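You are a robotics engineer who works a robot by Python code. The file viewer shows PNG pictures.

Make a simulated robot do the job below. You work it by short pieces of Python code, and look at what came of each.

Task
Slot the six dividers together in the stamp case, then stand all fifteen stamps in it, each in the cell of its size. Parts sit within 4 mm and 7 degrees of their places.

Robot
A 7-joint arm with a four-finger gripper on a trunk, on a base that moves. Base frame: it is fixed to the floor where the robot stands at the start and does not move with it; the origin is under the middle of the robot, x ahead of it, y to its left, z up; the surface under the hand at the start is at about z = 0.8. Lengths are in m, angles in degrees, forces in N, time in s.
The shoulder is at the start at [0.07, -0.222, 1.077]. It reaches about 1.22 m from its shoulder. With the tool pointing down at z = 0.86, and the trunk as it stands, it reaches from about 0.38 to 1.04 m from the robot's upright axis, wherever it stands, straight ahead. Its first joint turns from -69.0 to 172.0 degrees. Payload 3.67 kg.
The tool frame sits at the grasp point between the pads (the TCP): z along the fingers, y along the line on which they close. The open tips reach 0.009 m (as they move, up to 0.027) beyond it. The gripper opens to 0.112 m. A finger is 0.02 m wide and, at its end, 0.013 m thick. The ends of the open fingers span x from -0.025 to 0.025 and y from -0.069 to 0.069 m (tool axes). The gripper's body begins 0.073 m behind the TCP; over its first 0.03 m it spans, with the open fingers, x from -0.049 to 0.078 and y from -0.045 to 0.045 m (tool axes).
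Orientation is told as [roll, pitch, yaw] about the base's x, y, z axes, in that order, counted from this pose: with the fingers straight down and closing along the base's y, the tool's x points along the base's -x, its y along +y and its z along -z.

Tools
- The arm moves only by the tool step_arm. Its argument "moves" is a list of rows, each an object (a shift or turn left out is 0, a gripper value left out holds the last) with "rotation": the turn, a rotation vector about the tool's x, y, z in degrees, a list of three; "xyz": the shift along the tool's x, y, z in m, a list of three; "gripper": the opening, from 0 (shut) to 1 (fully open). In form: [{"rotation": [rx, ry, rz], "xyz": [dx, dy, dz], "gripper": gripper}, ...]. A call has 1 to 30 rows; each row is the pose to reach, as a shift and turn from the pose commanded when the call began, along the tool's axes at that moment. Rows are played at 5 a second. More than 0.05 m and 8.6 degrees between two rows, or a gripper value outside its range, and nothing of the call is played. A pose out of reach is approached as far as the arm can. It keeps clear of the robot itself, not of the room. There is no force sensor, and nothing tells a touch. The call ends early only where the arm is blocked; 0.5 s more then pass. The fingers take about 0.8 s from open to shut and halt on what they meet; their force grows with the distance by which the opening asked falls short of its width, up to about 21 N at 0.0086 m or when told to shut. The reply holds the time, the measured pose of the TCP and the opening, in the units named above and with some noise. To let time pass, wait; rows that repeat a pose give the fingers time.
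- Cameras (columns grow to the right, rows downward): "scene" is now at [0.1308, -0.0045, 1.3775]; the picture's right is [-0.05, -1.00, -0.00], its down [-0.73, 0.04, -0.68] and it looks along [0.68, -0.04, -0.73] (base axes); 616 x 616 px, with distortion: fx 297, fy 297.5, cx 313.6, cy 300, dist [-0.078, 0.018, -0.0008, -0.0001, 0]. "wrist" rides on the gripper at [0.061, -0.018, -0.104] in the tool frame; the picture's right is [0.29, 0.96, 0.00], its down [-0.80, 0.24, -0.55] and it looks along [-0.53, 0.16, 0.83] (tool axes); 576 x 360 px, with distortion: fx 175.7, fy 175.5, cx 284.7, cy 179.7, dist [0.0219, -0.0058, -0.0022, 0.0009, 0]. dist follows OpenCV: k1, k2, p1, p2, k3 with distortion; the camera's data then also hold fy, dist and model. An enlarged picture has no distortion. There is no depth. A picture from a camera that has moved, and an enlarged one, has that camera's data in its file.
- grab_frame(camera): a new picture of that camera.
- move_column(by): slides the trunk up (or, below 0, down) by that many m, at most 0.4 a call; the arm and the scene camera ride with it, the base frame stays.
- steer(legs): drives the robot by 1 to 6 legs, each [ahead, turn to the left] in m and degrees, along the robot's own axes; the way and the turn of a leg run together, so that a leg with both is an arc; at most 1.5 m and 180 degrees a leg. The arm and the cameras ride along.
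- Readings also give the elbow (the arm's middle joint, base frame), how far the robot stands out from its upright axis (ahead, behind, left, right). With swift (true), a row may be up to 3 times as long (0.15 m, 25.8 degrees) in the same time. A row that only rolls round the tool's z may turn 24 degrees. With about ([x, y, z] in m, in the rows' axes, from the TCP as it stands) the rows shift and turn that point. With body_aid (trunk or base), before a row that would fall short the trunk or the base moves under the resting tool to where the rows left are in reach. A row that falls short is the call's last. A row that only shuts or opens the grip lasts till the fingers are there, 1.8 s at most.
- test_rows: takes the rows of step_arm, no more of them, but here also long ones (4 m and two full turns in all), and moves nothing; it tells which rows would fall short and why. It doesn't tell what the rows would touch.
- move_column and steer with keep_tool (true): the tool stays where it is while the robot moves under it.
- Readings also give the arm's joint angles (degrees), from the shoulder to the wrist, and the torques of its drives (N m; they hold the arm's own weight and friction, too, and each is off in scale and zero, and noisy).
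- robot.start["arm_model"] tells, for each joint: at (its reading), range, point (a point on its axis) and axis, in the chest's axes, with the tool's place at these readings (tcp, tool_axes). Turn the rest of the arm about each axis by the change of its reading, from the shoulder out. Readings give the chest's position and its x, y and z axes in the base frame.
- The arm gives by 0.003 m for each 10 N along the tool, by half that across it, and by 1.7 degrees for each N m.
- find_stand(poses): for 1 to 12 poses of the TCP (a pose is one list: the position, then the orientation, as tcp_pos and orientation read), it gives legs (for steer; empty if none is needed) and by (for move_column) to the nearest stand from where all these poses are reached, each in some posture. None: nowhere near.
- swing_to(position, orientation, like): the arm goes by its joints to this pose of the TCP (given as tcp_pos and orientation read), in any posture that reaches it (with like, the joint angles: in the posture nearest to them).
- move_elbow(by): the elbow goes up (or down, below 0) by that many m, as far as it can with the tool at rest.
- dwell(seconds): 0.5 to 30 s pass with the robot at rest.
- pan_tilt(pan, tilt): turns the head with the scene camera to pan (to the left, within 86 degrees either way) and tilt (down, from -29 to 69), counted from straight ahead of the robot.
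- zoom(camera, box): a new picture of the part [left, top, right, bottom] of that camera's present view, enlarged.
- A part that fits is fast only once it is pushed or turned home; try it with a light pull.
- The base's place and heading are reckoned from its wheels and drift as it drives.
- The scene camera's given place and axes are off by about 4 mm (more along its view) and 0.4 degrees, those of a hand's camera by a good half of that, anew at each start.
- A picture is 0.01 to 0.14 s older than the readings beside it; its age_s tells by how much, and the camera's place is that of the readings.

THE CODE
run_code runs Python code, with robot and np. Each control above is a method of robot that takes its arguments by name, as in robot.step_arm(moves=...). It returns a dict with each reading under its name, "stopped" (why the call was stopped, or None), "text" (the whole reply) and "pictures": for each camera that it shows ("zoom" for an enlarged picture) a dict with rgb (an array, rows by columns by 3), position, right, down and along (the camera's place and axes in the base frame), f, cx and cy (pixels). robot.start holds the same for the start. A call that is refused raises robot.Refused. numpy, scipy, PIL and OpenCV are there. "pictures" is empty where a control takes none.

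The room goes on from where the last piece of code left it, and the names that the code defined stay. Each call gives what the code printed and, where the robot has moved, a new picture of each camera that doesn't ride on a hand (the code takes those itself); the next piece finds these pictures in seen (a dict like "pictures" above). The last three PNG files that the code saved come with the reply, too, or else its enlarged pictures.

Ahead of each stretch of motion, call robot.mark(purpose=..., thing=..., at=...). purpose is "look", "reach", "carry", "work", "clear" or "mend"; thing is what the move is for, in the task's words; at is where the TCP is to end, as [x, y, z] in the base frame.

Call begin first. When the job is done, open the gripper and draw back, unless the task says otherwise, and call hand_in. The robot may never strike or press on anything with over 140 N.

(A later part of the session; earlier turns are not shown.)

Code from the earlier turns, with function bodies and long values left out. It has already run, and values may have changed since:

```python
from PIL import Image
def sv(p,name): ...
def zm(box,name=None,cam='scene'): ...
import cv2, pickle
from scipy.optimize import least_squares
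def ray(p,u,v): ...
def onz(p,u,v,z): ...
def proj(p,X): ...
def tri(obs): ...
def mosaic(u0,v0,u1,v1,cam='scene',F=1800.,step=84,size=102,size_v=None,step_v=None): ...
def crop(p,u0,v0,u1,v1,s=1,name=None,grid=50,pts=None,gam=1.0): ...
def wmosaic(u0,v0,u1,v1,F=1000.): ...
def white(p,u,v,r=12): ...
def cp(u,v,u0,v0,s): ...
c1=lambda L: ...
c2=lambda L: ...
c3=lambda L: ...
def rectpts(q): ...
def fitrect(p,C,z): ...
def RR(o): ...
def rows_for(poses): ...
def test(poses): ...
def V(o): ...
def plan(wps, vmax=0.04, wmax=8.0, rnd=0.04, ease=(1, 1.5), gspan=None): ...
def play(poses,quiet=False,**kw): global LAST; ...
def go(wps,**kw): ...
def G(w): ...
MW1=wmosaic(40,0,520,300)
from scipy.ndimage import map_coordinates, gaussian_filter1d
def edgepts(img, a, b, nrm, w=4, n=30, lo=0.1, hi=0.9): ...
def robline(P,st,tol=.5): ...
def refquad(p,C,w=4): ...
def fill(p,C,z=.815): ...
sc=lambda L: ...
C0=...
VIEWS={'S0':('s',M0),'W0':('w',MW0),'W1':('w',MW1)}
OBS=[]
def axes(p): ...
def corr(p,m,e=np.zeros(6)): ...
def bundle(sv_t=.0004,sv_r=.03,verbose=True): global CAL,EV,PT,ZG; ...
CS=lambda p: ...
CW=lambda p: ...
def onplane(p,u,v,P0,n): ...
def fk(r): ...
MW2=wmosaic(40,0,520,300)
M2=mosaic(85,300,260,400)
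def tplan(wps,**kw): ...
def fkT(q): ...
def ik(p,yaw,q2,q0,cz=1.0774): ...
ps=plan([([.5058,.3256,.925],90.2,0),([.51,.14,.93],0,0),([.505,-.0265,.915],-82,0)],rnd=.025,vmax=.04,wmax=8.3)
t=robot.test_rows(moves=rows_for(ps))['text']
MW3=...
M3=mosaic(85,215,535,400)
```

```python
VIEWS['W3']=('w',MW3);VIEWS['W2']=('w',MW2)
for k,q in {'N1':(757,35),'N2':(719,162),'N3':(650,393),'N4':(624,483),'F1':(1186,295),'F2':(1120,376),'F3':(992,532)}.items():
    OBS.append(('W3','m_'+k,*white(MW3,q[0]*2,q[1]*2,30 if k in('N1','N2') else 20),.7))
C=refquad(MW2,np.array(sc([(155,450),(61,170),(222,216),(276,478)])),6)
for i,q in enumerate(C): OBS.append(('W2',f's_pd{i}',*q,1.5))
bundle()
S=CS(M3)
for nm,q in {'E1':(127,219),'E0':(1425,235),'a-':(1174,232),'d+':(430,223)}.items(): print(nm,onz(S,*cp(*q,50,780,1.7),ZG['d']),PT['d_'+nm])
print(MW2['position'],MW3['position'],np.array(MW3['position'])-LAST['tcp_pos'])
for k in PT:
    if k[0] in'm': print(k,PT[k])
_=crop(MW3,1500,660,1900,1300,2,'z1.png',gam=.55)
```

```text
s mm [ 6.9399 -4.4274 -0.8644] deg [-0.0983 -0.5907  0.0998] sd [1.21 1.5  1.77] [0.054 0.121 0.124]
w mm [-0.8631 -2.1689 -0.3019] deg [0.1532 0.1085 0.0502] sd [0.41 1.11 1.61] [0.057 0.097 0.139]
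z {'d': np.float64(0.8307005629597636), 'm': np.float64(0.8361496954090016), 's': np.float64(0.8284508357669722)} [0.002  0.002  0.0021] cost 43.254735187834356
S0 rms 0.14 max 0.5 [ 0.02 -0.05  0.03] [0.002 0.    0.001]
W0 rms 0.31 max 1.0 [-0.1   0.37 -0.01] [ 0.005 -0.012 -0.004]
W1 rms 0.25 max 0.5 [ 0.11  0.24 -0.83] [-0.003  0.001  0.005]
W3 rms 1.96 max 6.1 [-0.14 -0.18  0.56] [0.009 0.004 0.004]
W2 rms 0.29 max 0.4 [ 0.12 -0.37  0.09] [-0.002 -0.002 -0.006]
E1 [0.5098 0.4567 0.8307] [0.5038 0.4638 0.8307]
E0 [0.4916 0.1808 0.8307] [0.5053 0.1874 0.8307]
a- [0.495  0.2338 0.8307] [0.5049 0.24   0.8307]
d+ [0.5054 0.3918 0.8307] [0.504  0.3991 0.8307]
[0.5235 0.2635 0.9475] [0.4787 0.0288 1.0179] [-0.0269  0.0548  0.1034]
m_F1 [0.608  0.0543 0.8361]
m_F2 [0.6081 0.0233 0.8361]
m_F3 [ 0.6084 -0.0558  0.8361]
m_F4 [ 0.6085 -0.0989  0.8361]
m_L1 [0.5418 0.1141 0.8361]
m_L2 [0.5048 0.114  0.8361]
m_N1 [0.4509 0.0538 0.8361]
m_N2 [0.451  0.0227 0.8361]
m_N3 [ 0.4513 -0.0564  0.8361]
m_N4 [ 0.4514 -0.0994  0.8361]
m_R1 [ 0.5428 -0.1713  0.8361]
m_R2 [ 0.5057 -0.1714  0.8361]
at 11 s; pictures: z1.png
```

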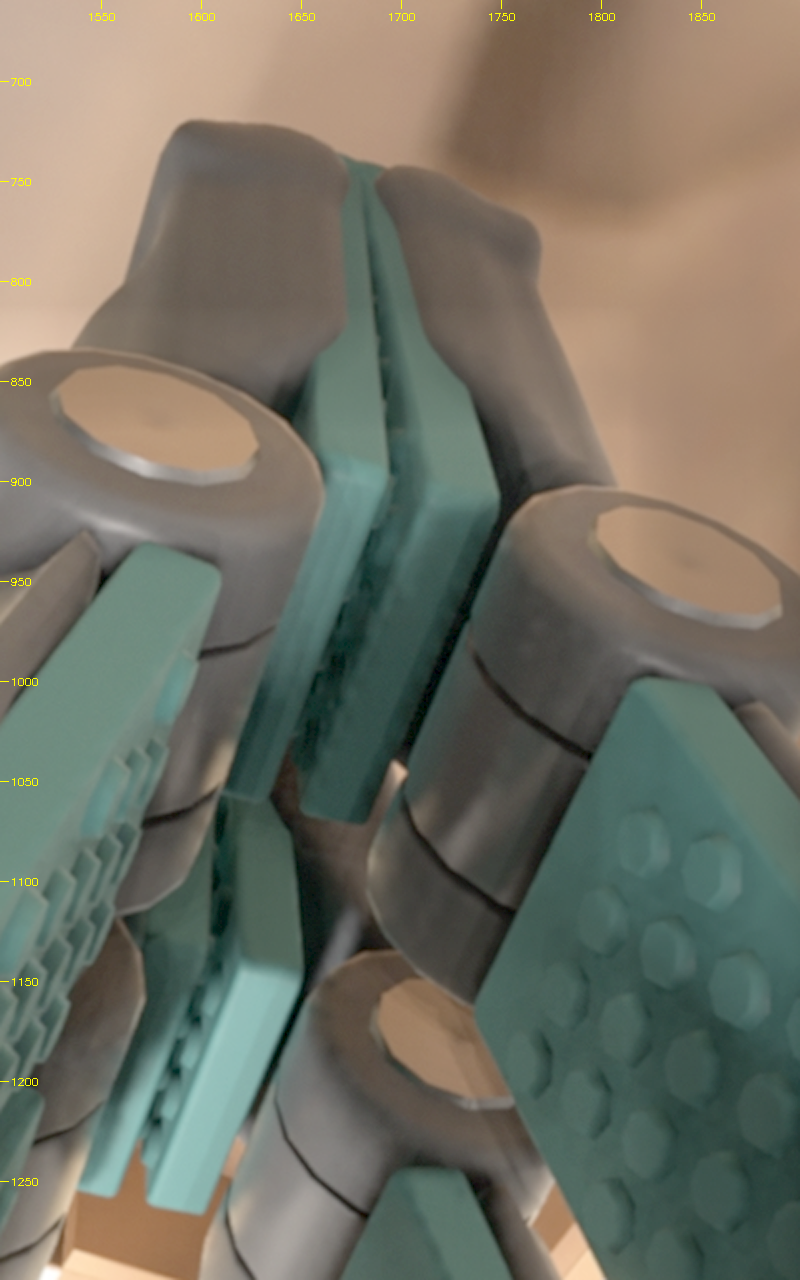

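```python
def markq(p,c,name,w=4):
    # centre of a white mark from its four edges; c: corrected camera
    X=PT['m_'+name];hx,hy=(.00225,.0019) if name[0] in'FN' else (.0019,.00225)
    C=proj(c,X+np.array([[-hx,-hy,0],[hx,-hy,0],[hx,hy,0],[-hx,hy,0]]))
    rad=int(np.abs(C-C.mean(0)).max()+8);C=C+np.array(white(p,*C.mean(0),rad))-C.mean(0)
    img=p['rgb'][...,2].astype(float)
    for it in range(2):
        L=[]
        for i in range(4):
            a,b=C[i],C[(i+1)%4];d=(b-a)/np.linalg.norm(b-a);n=np.array([-d[1],d[0]])
            if n@(a-C.mean(0))<0:n=-n
            P,st=edgepts(img,a,b,n,w,n=9,lo=.25,hi=.75);L.append(np.r_[n,-np.median(P@n)])
        C=np.array([(lambda x:x[:2]/x[2])(np.cross(L[i-1],L[i])) for i in range(4)])
    x=np.cross(np.cross([*C[0],1],[*C[2],1]),np.cross([*C[1],1],[*C[3],1]));return x[:2]/x[2],C
new=[];allc=[]
for o in OBS:
    if o[0] in('W3','W0') and o[1][0]=='m':
        p=VIEWS[o[0]][1];c=corr(p,CAL['w'],EV[o[0]]);q,C=markq(p,c,o[1][2:]);print(o[0],o[1],q-o[2:4],proj(c,PT[o[1]])[0]-q,[np.linalg.norm(onz(c,*C[i],ZG['m'])-onz(c,*C[i-1],ZG['m'])).round(4) for i in range(2)])
        o=(o[0],o[1],*q,o[4])
    new.append(o)
OBS=new;bundle()
```

```text
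W0 m_F1 [ 0.021  -0.0919] [-0.1039  0.0822] [np.float64(0.0037), np.float64(0.0043)]
W0 m_F2 [ 0.0773 -0.093 ] [-0.1152 -0.0133] [np.float64(0.0037), np.float64(0.0044)]
W0 m_F3 [ 0.0485 -0.0475] [-0.1107  0.314 ] [np.float64(0.0037), np.float64(0.0043)]
W0 m_F4 [-0.0722 -0.0787] [-0.0115 -0.1508] [np.float64(0.0037), np.float64(0.0043)]
W0 m_L1 [-0.2341 -0.024 ] [0.4794 0.1404] [np.float64(0.0043), np.float64(0.0037)]
W0 m_L2 [-0.2278  0.0477] [0.3614 0.0514] [np.float64(0.0043), np.float64(0.0037)]
W0 m_R1 [0.3819 0.2592] [-0.1819 -0.2344] [np.float64(0.0041), np.float64(0.0037)]
W3 m_N1 [0.1394 0.1955] [-0.2958 -0.1634] [np.float64(0.0036), np.float64(0.0041)]
W3 m_N2 [0.2346 0.1276] [-0.4569 -0.1152] [np.float64(0.0036), np.float64(0.0041)]
W3 m_N3 [0.2946 0.1583] [-0.2033  0.2781] [np.float64(0.0036), np.float64(0.0041)]
W3 m_N4 [0.2316 0.1405] [-0.1674  0.1449] [np.float64(0.0036), np.float64(0.0041)]
W3 m_F1 [-0.2437  0.0138] [1.1964 0.0843] [np.float64(0.0036), np.float64(0.004)]
W3 m_F2 [8.3028 4.5983] [-7.7745 -4.1162] [np.float64(0.0037), np.float64(0.0042)]
W3 m_F3 [-0.9179 -2.9289] [-5.1564 -0.9856] [np.float64(0.0037), np.float64(0.0038)]
s mm [ 6.982  -4.0572 -0.686 ] deg [-0.0465 -0.6038  0.0848] sd [1.22 1.51 1.78] [0.056 0.121 0.124]
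w mm [-0.7507 -2.271  -0.4427] deg [0.1123 0.0797 0.0169] sd [0.42 1.12 1.62] [0.058 0.097 0.14 ]
z {'d': np.float64(0.8309685976260024), 'm': np.float64(0.8364936428312805), 's': np.float64(0.8288860731471634)} [0.002  0.002  0.0021] cost 54.71312563479398
S0 rms 0.14 max 0.5 [ 0.02 -0.05  0.03] [0.002 0.    0.002]
W0 rms 0.32 max 1.0 [-0.1   0.46  0.08] [ 0.02  -0.007  0.005]
W1 rms 0.26 max 0.5 [ 0.09  0.2  -0.78] [-0.006 -0.001  0.007]
W3 rms 2.17 max 4.8 [-0.18 -0.21  0.31] [-0.     0.015 -0.006]
W2 rms 0.29 max 0.5 [ 0.16 -0.37  0.17] [-0.002 -0.003 -0.005]
at 11 s; pictures: none, as the robot has not moved
```

```python
c=corr(MW3,CAL['w'],EV['W3'])
pts=[o[2:4] for o in OBS if o[0]=='W3']
_=crop(MW3,1920,540,2440,1120,2,'z1.png',pts=np.r_[pts,proj(c,np.array([PT['m_F%d'%i] for i in(1,2,3)]))])
```

```text
at 11 s; pictures: z1.png
```

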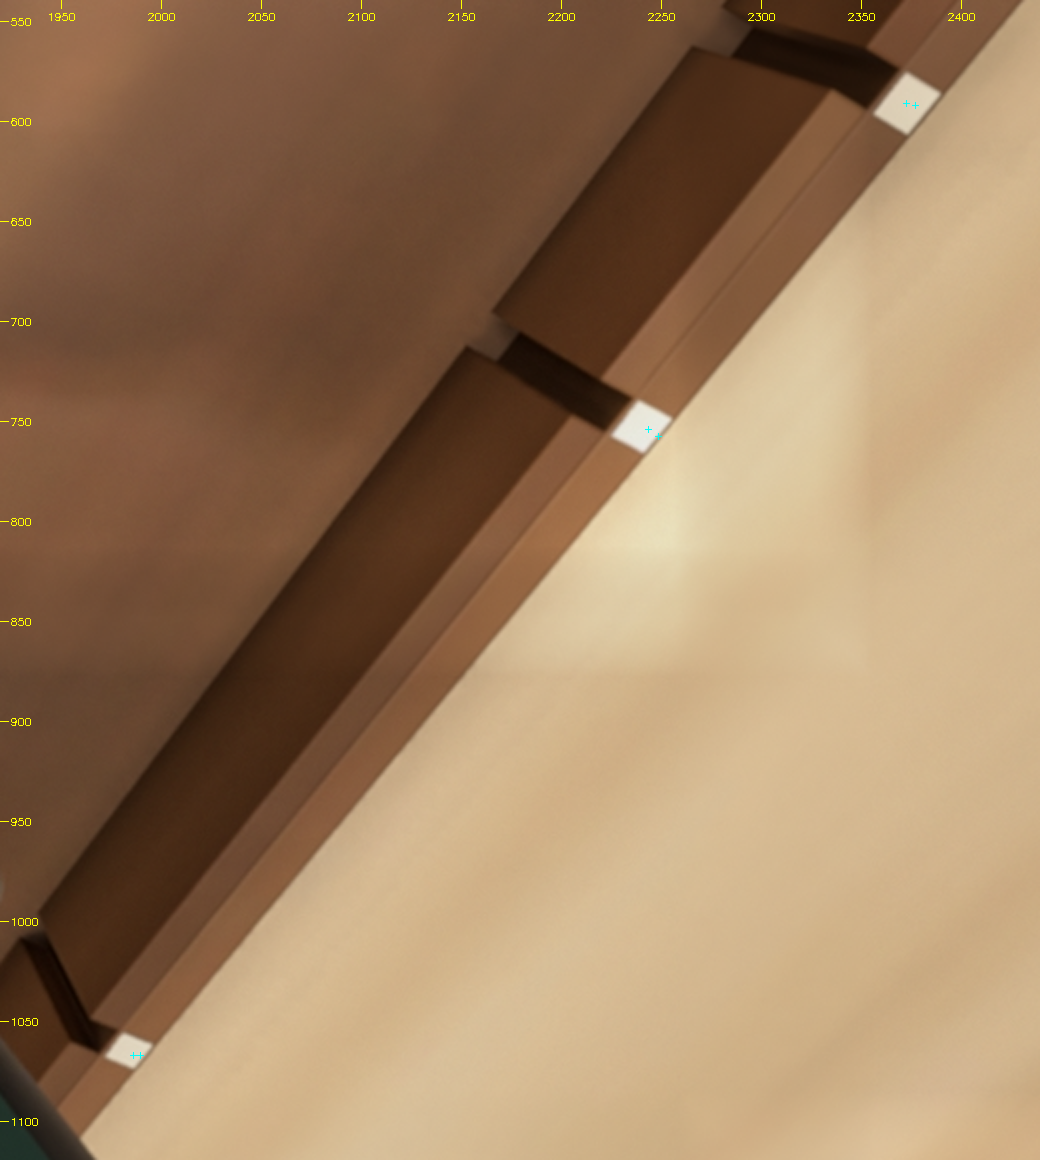

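```python
def markq(p,c,name,R=25,w=3):
    X=PT['m_'+name];hx,hy=(.00205,.0018) if name[0] in'FN' else (.0018,.00205)
    C=proj(c,X+np.array([[-hx,-hy,0],[hx,-hy,0],[hx,hy,0],[-hx,hy,0]]));c0=C.mean(0)
    H,Wd=p['rgb'].shape[:2]
    if C.min()<8 or C[:,0].max()>Wd-8 or C[:,1].max()>H-8: return None
    img=p['rgb'][...,2].astype(np.float32)
    gx,gy=np.meshgrid(np.arange(-R,R+1),np.arange(-R,R+1));SH=np.c_[gx.ravel(),gy.ravel()]
    def nr(i):
        a,b=C[i],C[(i+1)%4];d=(b-a)/np.linalg.norm(b-a);n=np.array([-d[1],d[0]])
        return a,b,(n if n@(a-C.mean(0))>0 else -n)
    E=[]
    for i in range(4):
        a,b,n=nr(i);P=a+np.outer([.25,.5,.75],b-a);X_=P[None]+SH[:,None]
        g=lambda o:map_coordinates(img,[X_[...,1]+o*n[1],X_[...,0]+o*n[0]],order=1,mode='nearest').mean(1)
        E.append(g(-2)-g(2))
    E=np.sort(E,0);s=E[1]*2+E[2]+E[3]+E[0];j=s.argmax();C=C+SH[j]
    if E[1][j]<45: return None
    for it in range(2):
        L=[]
        for i in range(4):
            a,b,n=nr(i);P,st=edgepts(img,a,b,n,w,n=9,lo=.25,hi=.75);L.append(np.r_[n,-np.median(P@n)])
        C=np.array([(lambda x:x[:2]/x[2])(np.cross(L[i-1],L[i])) for i in range(4)])
    x=np.cross(np.cross([*C[0],1],[*C[2],1]),np.cross([*C[1],1],[*C[3],1]));return x[:2]/x[2]
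OBS=[(o[0],o[1],*markq(VIEWS[o[0]][1],corr(VIEWS[o[0]][1],CAL['w'],EV[o[0]]),o[1][2:]),o[4]) if o[0]=='W3' else o for o in OBS]
bundle()
S=CS(M3)
A_=onz(S,*cp(127,219,50,780,1.7),ZG['d']);B_=onz(S,*cp(1425,235,50,780,1.7),ZG['d'])
print((A_+B_)/2,np.degrees(np.arctan2(*(A_-B_)[[1,0]])),(PT['d_E0']+PT['d_E1'])/2)
for k in PT:
    if k[0] in'm': print(k,PT[k])
c=corr(MW1,CAL['w'],EV['W1']);print([onz(c,*cp(*q,1180,640,1.8),ZG['d']+.025) for q in [(622,207),(420,732),(310,108)]])
```

```text
s mm [ 7.1061 -4.2821 -0.8499] deg [-0.0887 -0.5997  0.1083] sd [1.21 1.51 1.78] [0.054 0.121 0.124]
w mm [-0.9021 -2.281  -0.3756] deg [0.1142 0.1139 0.0572] sd [0.41 1.11 1.62] [0.056 0.097 0.139]
z {'d': np.float64(0.8306809295511203), 'm': np.float64(0.8360504128700804), 's': np.float64(0.8284232796313634)} [0.0021 0.002  0.0021] cost 20.962517027781757
S0 rms 0.14 max 0.5 [ 0.02 -0.05  0.03] [0.002 0.    0.001]
W0 rms 0.31 max 1.1 [-0.11  0.34 -0.03] [-0.003 -0.    -0.006]
W1 rms 0.26 max 0.5 [ 0.11  0.24 -0.85] [-0.005 -0.001  0.006]
W3 rms 0.21 max 0.5 [-0.13 -0.17  0.64] [-0.003 -0.008  0.006]
W2 rms 0.27 max 0.4 [ 0.11 -0.36  0.08] [-0.002 -0.002 -0.005]
[0.5007 0.3187 0.8307] 86.21421250381916 [0.5046 0.3256 0.8307]
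m_F1 [0.608  0.0543 0.8361]
m_F2 [0.6081 0.0232 0.8361]
m_F3 [ 0.6084 -0.0559  0.8361]
m_F4 [ 0.6085 -0.099   0.8361]
m_L1 [0.5418 0.1141 0.8361]
m_L2 [0.5048 0.114  0.8361]
m_N1 [0.4509 0.0537 0.8361]
m_N2 [0.451  0.0227 0.8361]
m_N3 [ 0.4513 -0.0564  0.8361]
m_N4 [ 0.4514 -0.0995  0.8361]
m_R1 [ 0.5428 -0.1713  0.8361]
m_R2 [ 0.5057 -0.1715  0.8361]
[array([0.4937, 0.304 , 0.8557]), array([0.4932, 0.3546, 0.8557]), array([0.5182, 0.3036, 0.8557])]
at 11 s; pictures: none, as the robot has not moved
```

```python
robot.mark(purpose='mend',thing='near long divider',at=[.5019,.3187,.8455])
ps=plan([([.505,.29,.92],76,G(.024)),([.5019,.3187,.895],86.2,G(.024)),([.5019,.3187,.8455],86.2,G(.024))],rnd=.02,wmax=8.4)
ps.append((ps[-1][0],ps[-1][1],0))
t=robot.test_rows(moves=rows_for(ps))['text'];print(len(ps),t)
if t.startswith('every'):
    r=play(ps)
    MW4=wmosaic(160,0,400,250)
    _=crop(MW4,0,0,2000,2000,.8,'z1.png',gam=.6,grid=100)
    M4=mosaic(85,300,260,400);sv(M4,'z2.png')
```

```text
25 every row is in reach
t 16.7 n 25 cmd [0.5019 0.3187 0.8455] [ 0.   0.  86.2] tcp [0.5025, 0.3179, 0.8434] [0.2, -0.2, 86.4] w 0.0031 
  q [130.6, -16.6, 55.8, 101.2, -46.1, -46.2, 0.1] tau [34.23, 19.55, 11.4, -11.91, 0.1, 0.13, 0.11] chest [0.0005, -0.0001, 1.0769]
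at 17 s; pictures: scene, z1.png, z2.png
```

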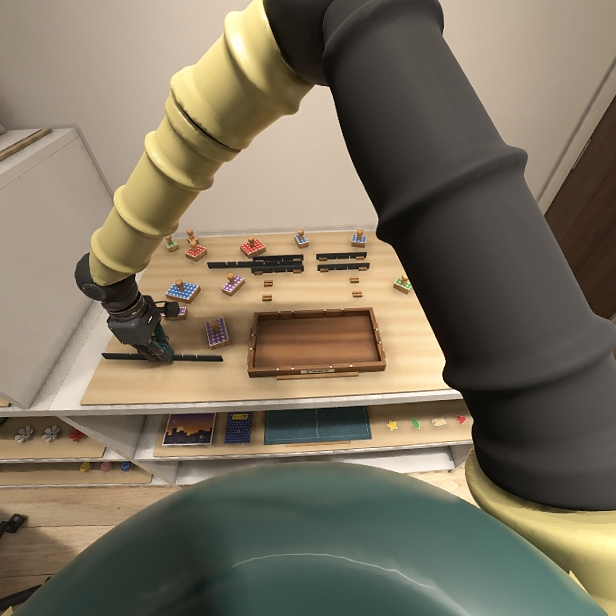

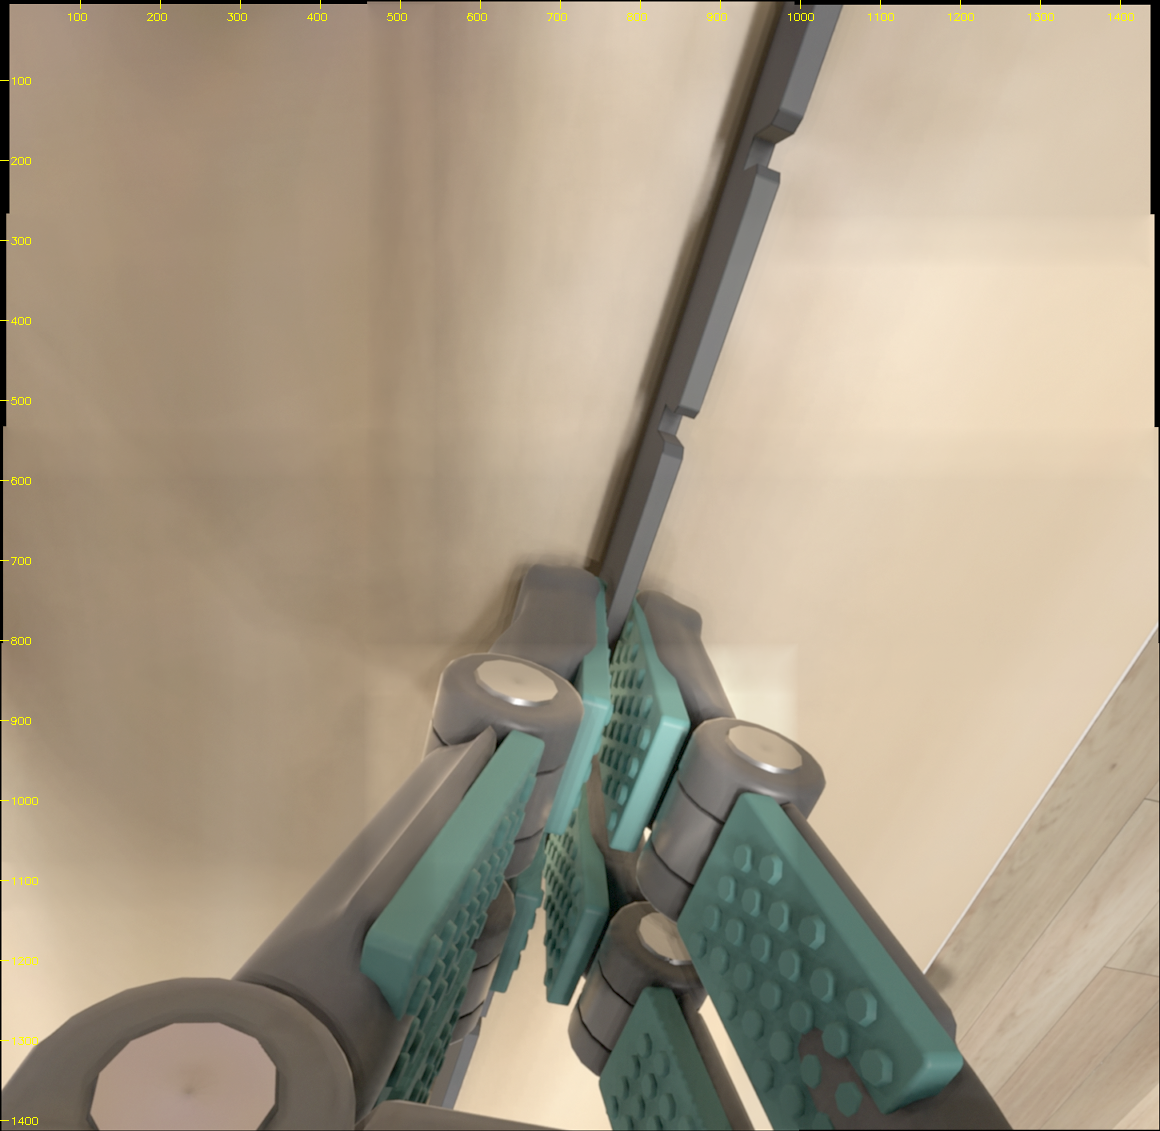

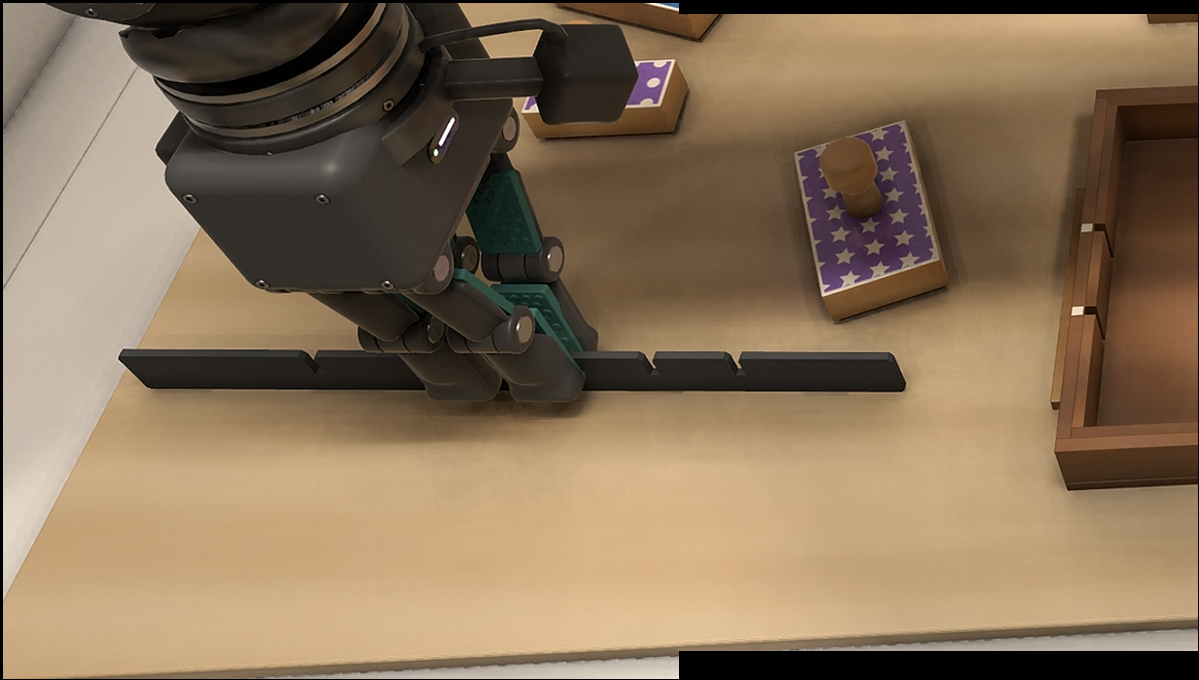

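```python
robot.mark(purpose='carry',thing='near long divider',at=[.505,-.0265,.878])
r=go([([.5019,.3187,.871],86.2,0)],vmax=.01)
MW5=wmosaic(160,0,400,250)
_=crop(MW5,0,0,2000,2000,.8,'z1.png',gam=.6,grid=100)
M5=mosaic(85,300,260,400);sv(M5,'z2.png')
```

```text
t 18.1 n 6 cmd [0.5019 0.3187 0.871 ] [ 0.   0.  86.2] tcp [0.5035, 0.3189, 0.87] [0.2, -0.3, 86.4] w 0.0031 
  q [132.0, -15.3, 57.2, 101.1, -44.9, -48.1, -0.9] tau [33.16, 19.59, 12.8, -12.43, 0.21, 0.04, -0.04] chest [0.0006, -0.0001, 1.0769]
at 18 s; pictures: scene, z1.png, z2.png
```

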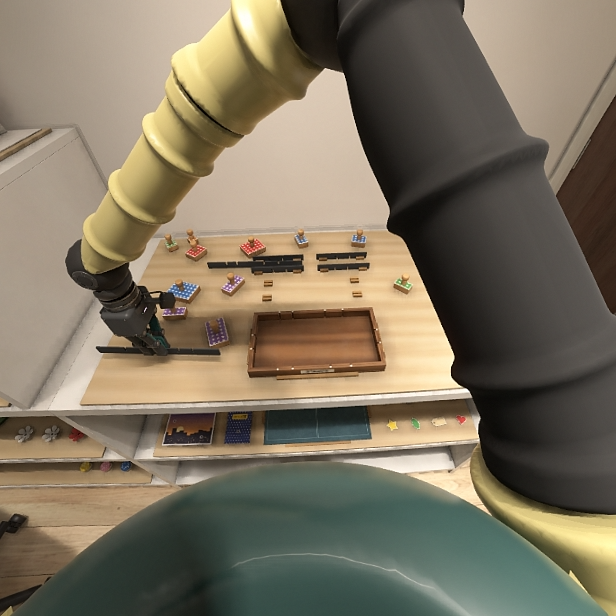

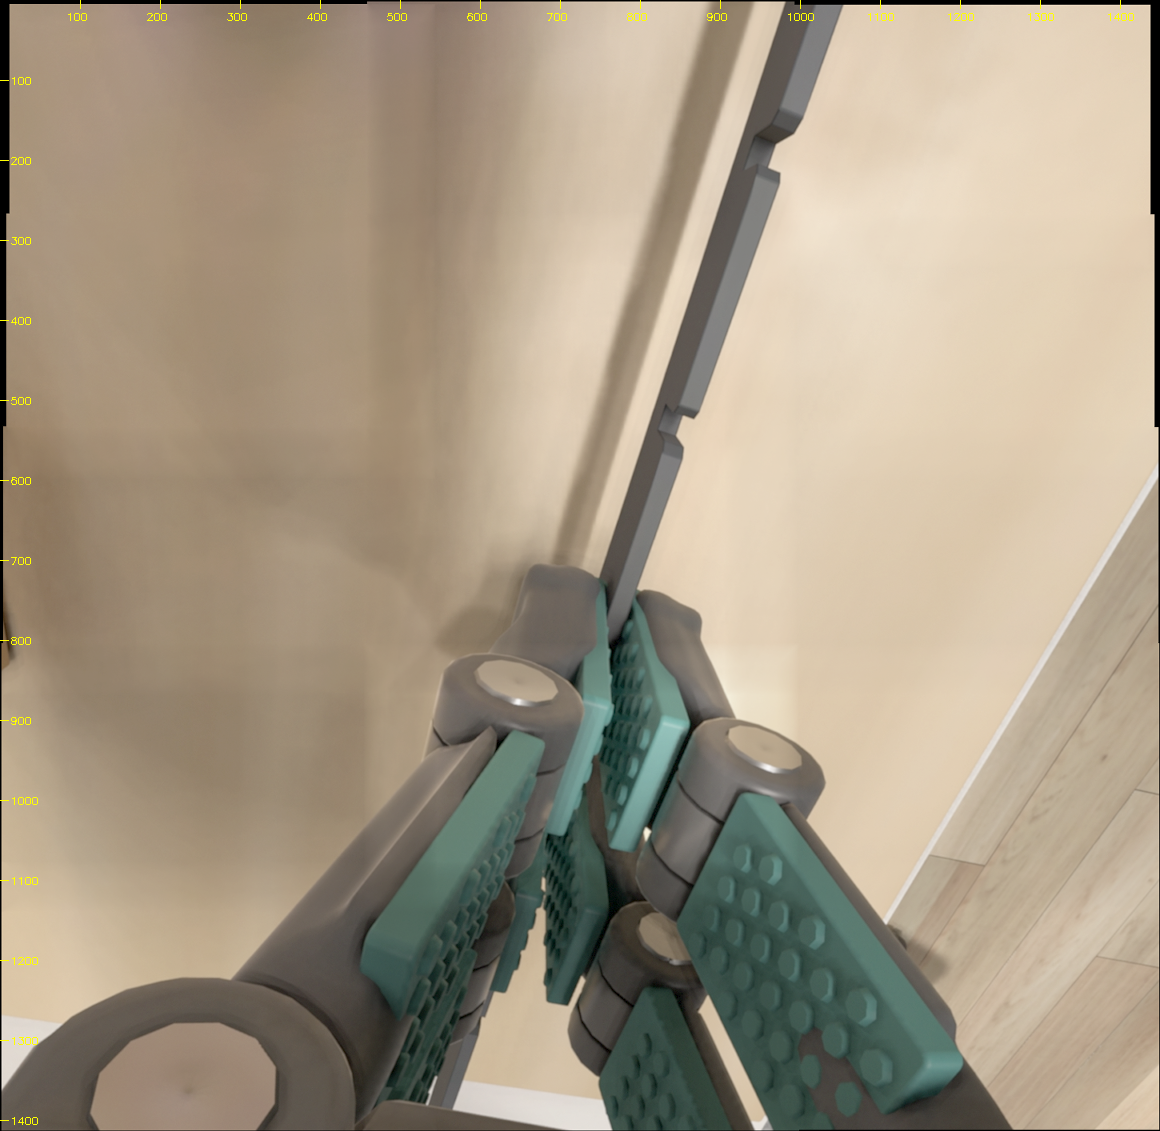

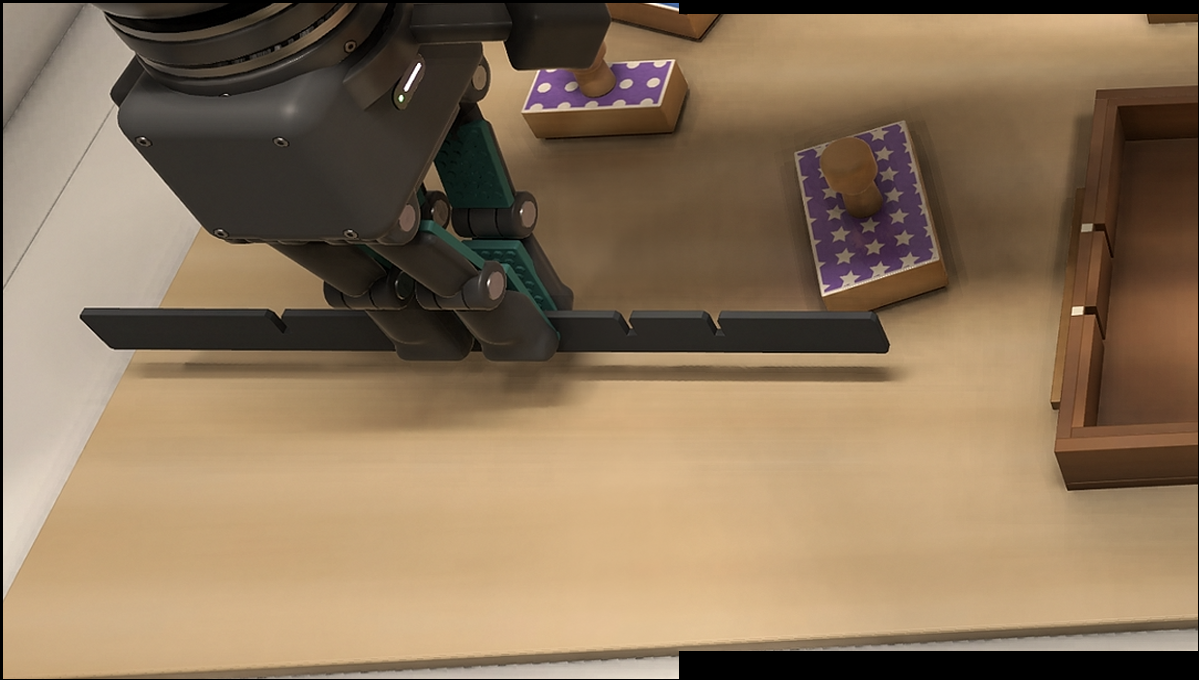

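```python
robot.mark(purpose='carry',thing='near long divider',at=[.5055,-.0272,.879])
ps=plan([([.5019,.3187,.912],86.2,0),([.508,.14,.925],0,0),([.5055,-.0272,.91],-89.8,0),([.5055,-.0272,.879],-89.8,0)],rnd=.02,vmax=.025,wmax=8.0,ease=(1.5,1.5))
print(len(ps))
r=play(ps)
MW6=wmosaic(120,0,480,250)
_=crop(MW6,0,0,3000,2000,.7,'z1.png',gam=.7,grid=100)
M6=mosaic(235,290,400,390);sv(M6,'z2.png')
```

```text
28
t 24.1 n 28 cmd [ 0.5055 -0.0272  0.879 ] [  0.    0.  -89.8] tcp [0.5046, -0.0263, 0.8789] [0.0, 0.1, -89.9] w 0.0031 
  q [157.5, -13.4, 20.3, 131.6, 10.2, -22.9, 104.3] tau [25.58, 13.29, 1.77, -9.57, 0.1, 0.33, 0.15] chest [0.0006, -0.0004, 1.0769]
at 24 s; pictures: scene, z1.png, z2.png
```

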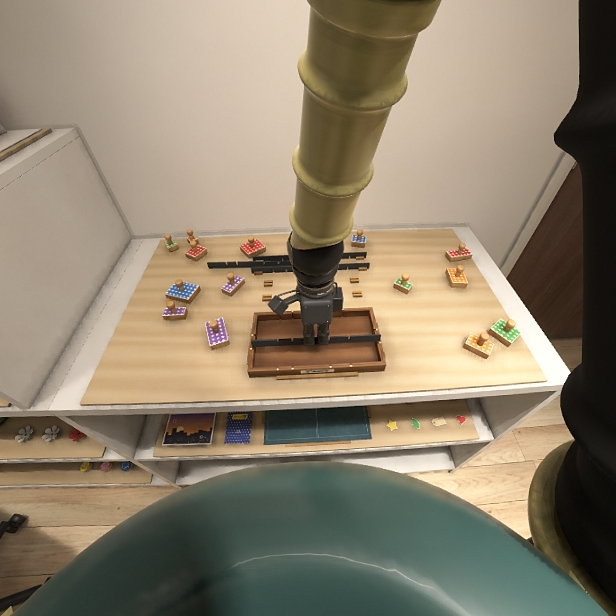

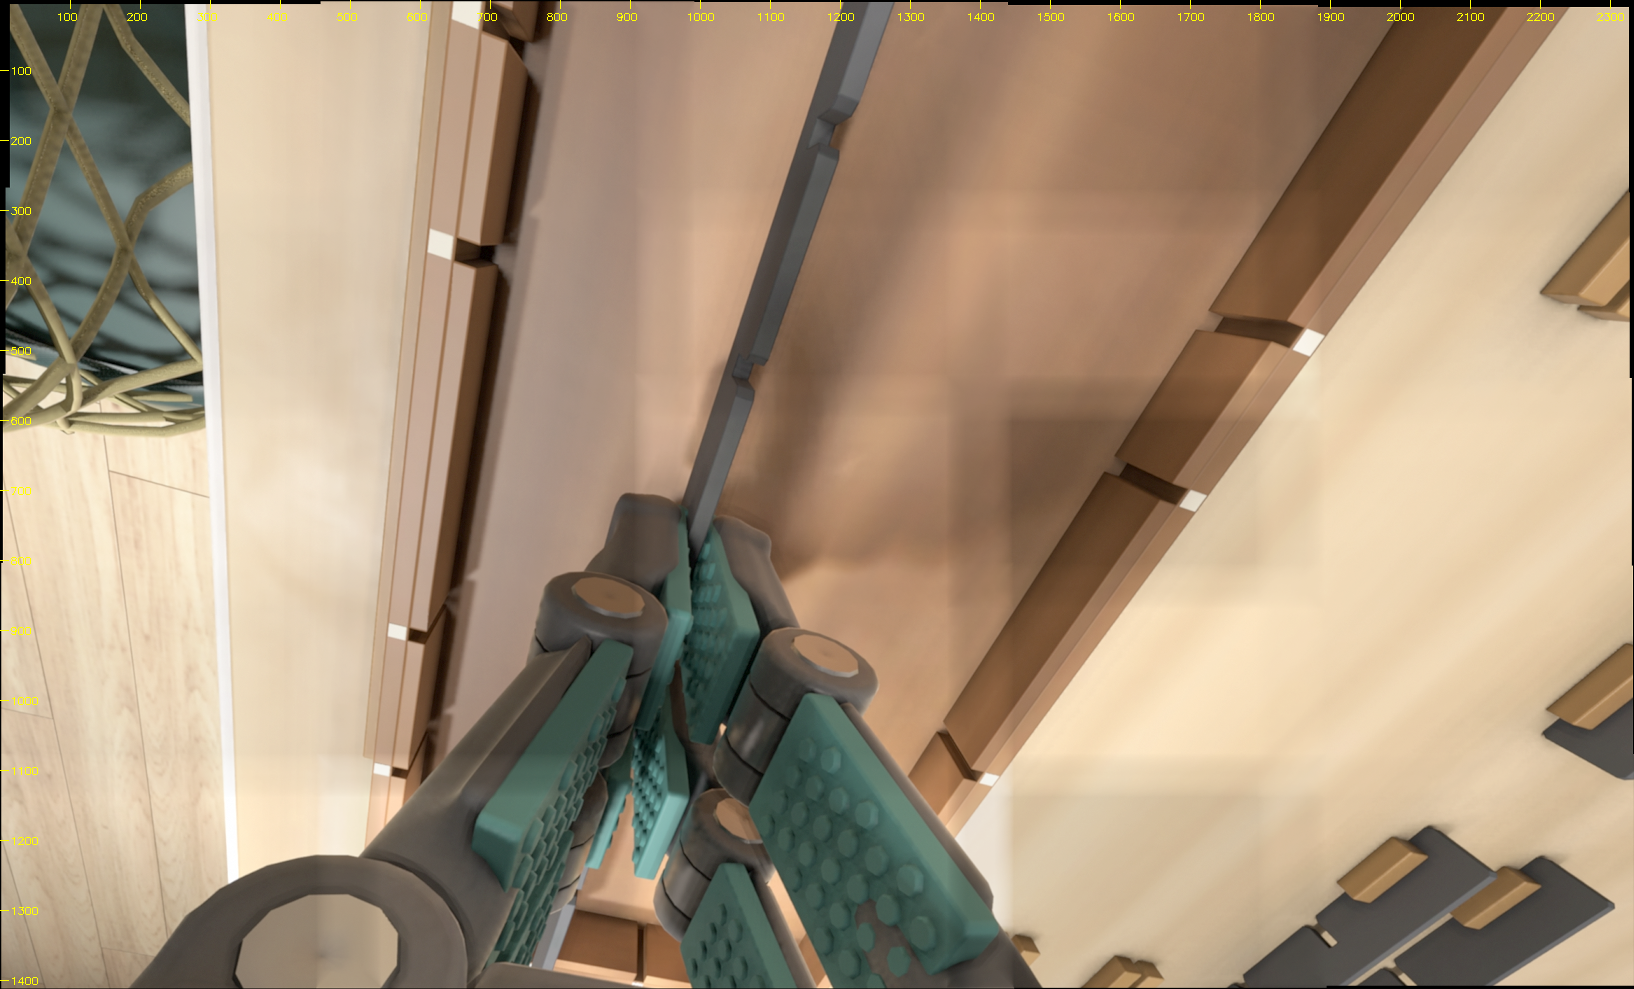

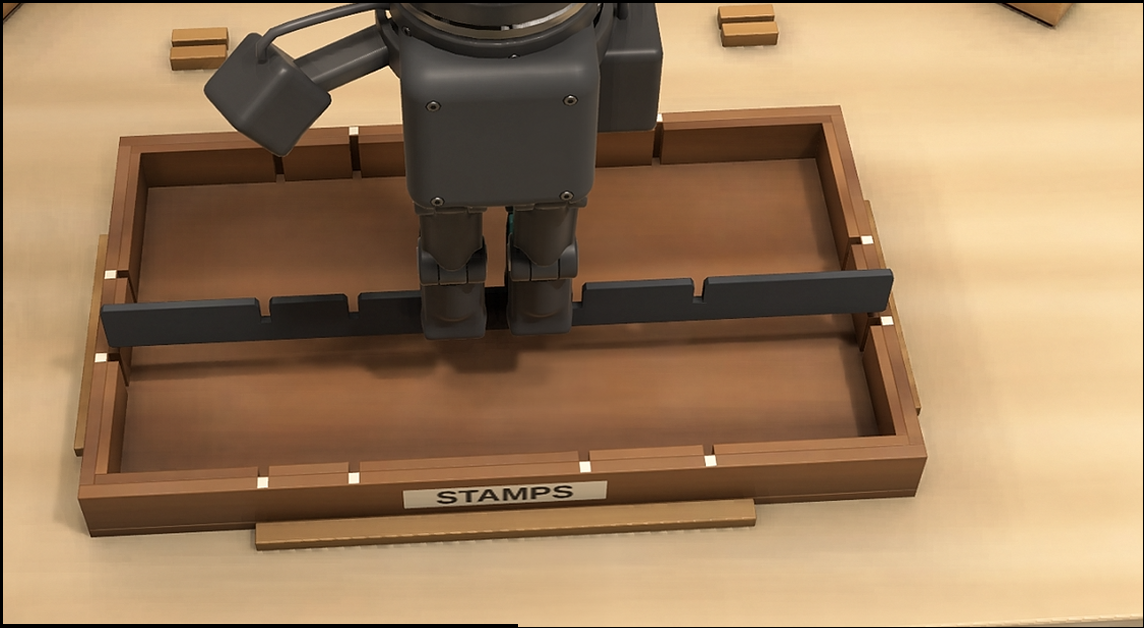

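```python
MK=['F1','F2','F3','F4','N1','N2','N3','N4','L1','L2','R1','R2']
def addview(name,t,p,R=25,sg=.5):
    c=corr(p,CAL[t]);got=[]
    for k in MK:
        q=markq(p,c,k,R=R if t=='w' else 6,w=3 if t=='w' else 2.5)
        if q is not None: got.append((k,q,q-proj(c,PT['m_'+k])[0]))
    return got
def pnp(p,t,R=25,skip=(),verbose=True):
    got=[g for g in addview('',t,p,R) if g[0] not in skip]
    while True:
        X=np.array([PT['m_'+g[0]] for g in got]);U=np.array([g[1] for g in got])
        st,sr=(.0007,.06) if t=='w' else (.0003,.02)
        f=lambda e:np.r_[((proj(corr(p,CAL[t],e),X)-U)/.35).ravel(),e[:3]/st,e[3:]/np.radians(sr)]
        r=least_squares(f,np.zeros(6),x_scale=.001,loss='soft_l1');e=np.linalg.norm(r.fun[:-6].reshape(-1,2),axis=1)*.35
        if e.max()<1.5 or len(got)<=2: break
        got.pop(int(e.argmax()))
    if verbose: print(t,[g[0] for g in got],'res',e.round(1),'shift',(r.x[:3]*1e3).round(2),np.degrees(r.x[3:]).round(3))
    c=corr(p,CAL[t],r.x);c['got']=got;return c
W=pnp(MW6,'w');S=pnp(M6,'s')
VIEWS['W6']=('w',MW6)
for k,q,_ in W['got']: OBS.append(('W6','m_'+k,*q,.6))
bundle()
W=pnp(MW6,'w');S=pnp(M6,'s')
def caseframe():
    global C0,CYAW,GY,GX
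    m=lambda k:PT['m_'+k]
    ey=m('L1')+m('L2')-m('R1')-m('R2');ey/=np.linalg.norm(ey);ex=np.array([ey[1],-ey[0],0])
    cx=np.mean([m(k)@ex for k in MK[:8]]);cy=np.mean([m(k)@ey for k in MK[8:]])
    C0=cx*ex+cy*ey+[0,0,ZG['m']];CYAW=np.degrees(np.arctan2(ex[1],ex[0]))
    GY=np.array([(m(f'F{i}')-C0)@ey for i in(1,2,3,4)]);GX=np.array([(m(f'L{i}')-C0)@ex for i in(1,2)])
    print('case',C0,CYAW,GY,GX,(m('F1')-C0)@ex,(m('L1')-C0)@ey)
caseframe()
_=crop(M6,60,270,300,400,6,'z1.png',gam=.6,grid=10)
_=crop(M6,680,230,930,360,6,'z2.png',gam=.6,grid=10)
```

```text
w ['F1', 'F2', 'F3', 'N2', 'N3', 'N4'] res [0.3 0.2 0.1 0.2 0.1 0.2] shift [0.63 1.29 0.58] [-0.094  0.035  0.059]
s ['F2', 'N1', 'N2', 'N3', 'N4', 'L1', 'L2', 'R1', 'R2'] res [0.3 0.1 0.  0.  0.2 0.1 0.1 0.2 0.2] shift [-0.13  0.06  0.12] [ 0.004 -0.    -0.003]
s mm [ 6.8148 -3.5275 -1.0751] deg [-0.062  -0.538   0.1801] sd [1.16 1.5  1.78] [0.05  0.116 0.12 ]
w mm [-0.8617 -2.7068 -0.5912] deg [0.0753 0.0582 0.114 ] sd [0.37 1.12 1.64] [0.048 0.093 0.134]
z {'d': np.float64(0.8304561508650085), 'm': np.float64(0.835803673669825), 's': np.float64(0.8282362308240436)} [0.0021 0.002  0.0021] cost 25.960502055869977
S0 rms 0.14 max 0.5 [ 0.01 -0.05  0.03] [0.003 0.    0.001]
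W0 rms 0.32 max 1.1 [-0.15  0.14 -0.17] [ 0.001  0.007 -0.021]
W1 rms 0.29 max 0.7 [ 0.08  0.32 -1.02] [-0.007 -0.002  0.002]
W3 rms 0.27 max 0.6 [-0.31 -0.67  0.48] [-0.004 -0.008 -0.008]
W2 rms 0.22 max 0.3 [ 0.04 -0.29 -0.02] [-0.002 -0.    -0.005]
W6 rms 0.22 max 0.4 [0.32 0.48 0.43] [-0.009  0.004  0.034]
w ['F1', 'F2', 'F3', 'N2', 'N3', 'N4'] res [0.2 0.1 0.2 0.1 0.1 0.1] shift [0.37 0.58 0.42] [-0.046  0.02   0.041]
s ['F2', 'N1', 'N2', 'N3', 'N4', 'L1', 'L2', 'R1', 'R2'] res [0.3 0.  0.1 0.1 0.2 0.1 0.1 0.2 0.2] shift [-0.13  0.06  0.12] [ 0.004  0.    -0.004]
case [ 0.5293 -0.029   0.8358] 0.09368829259185789 [ 0.0827  0.0516 -0.0275 -0.0706] [ 0.0126 -0.0245] 0.07857298491988926 0.1427237550005812
at 24 s; pictures: z1.png, z2.png
```

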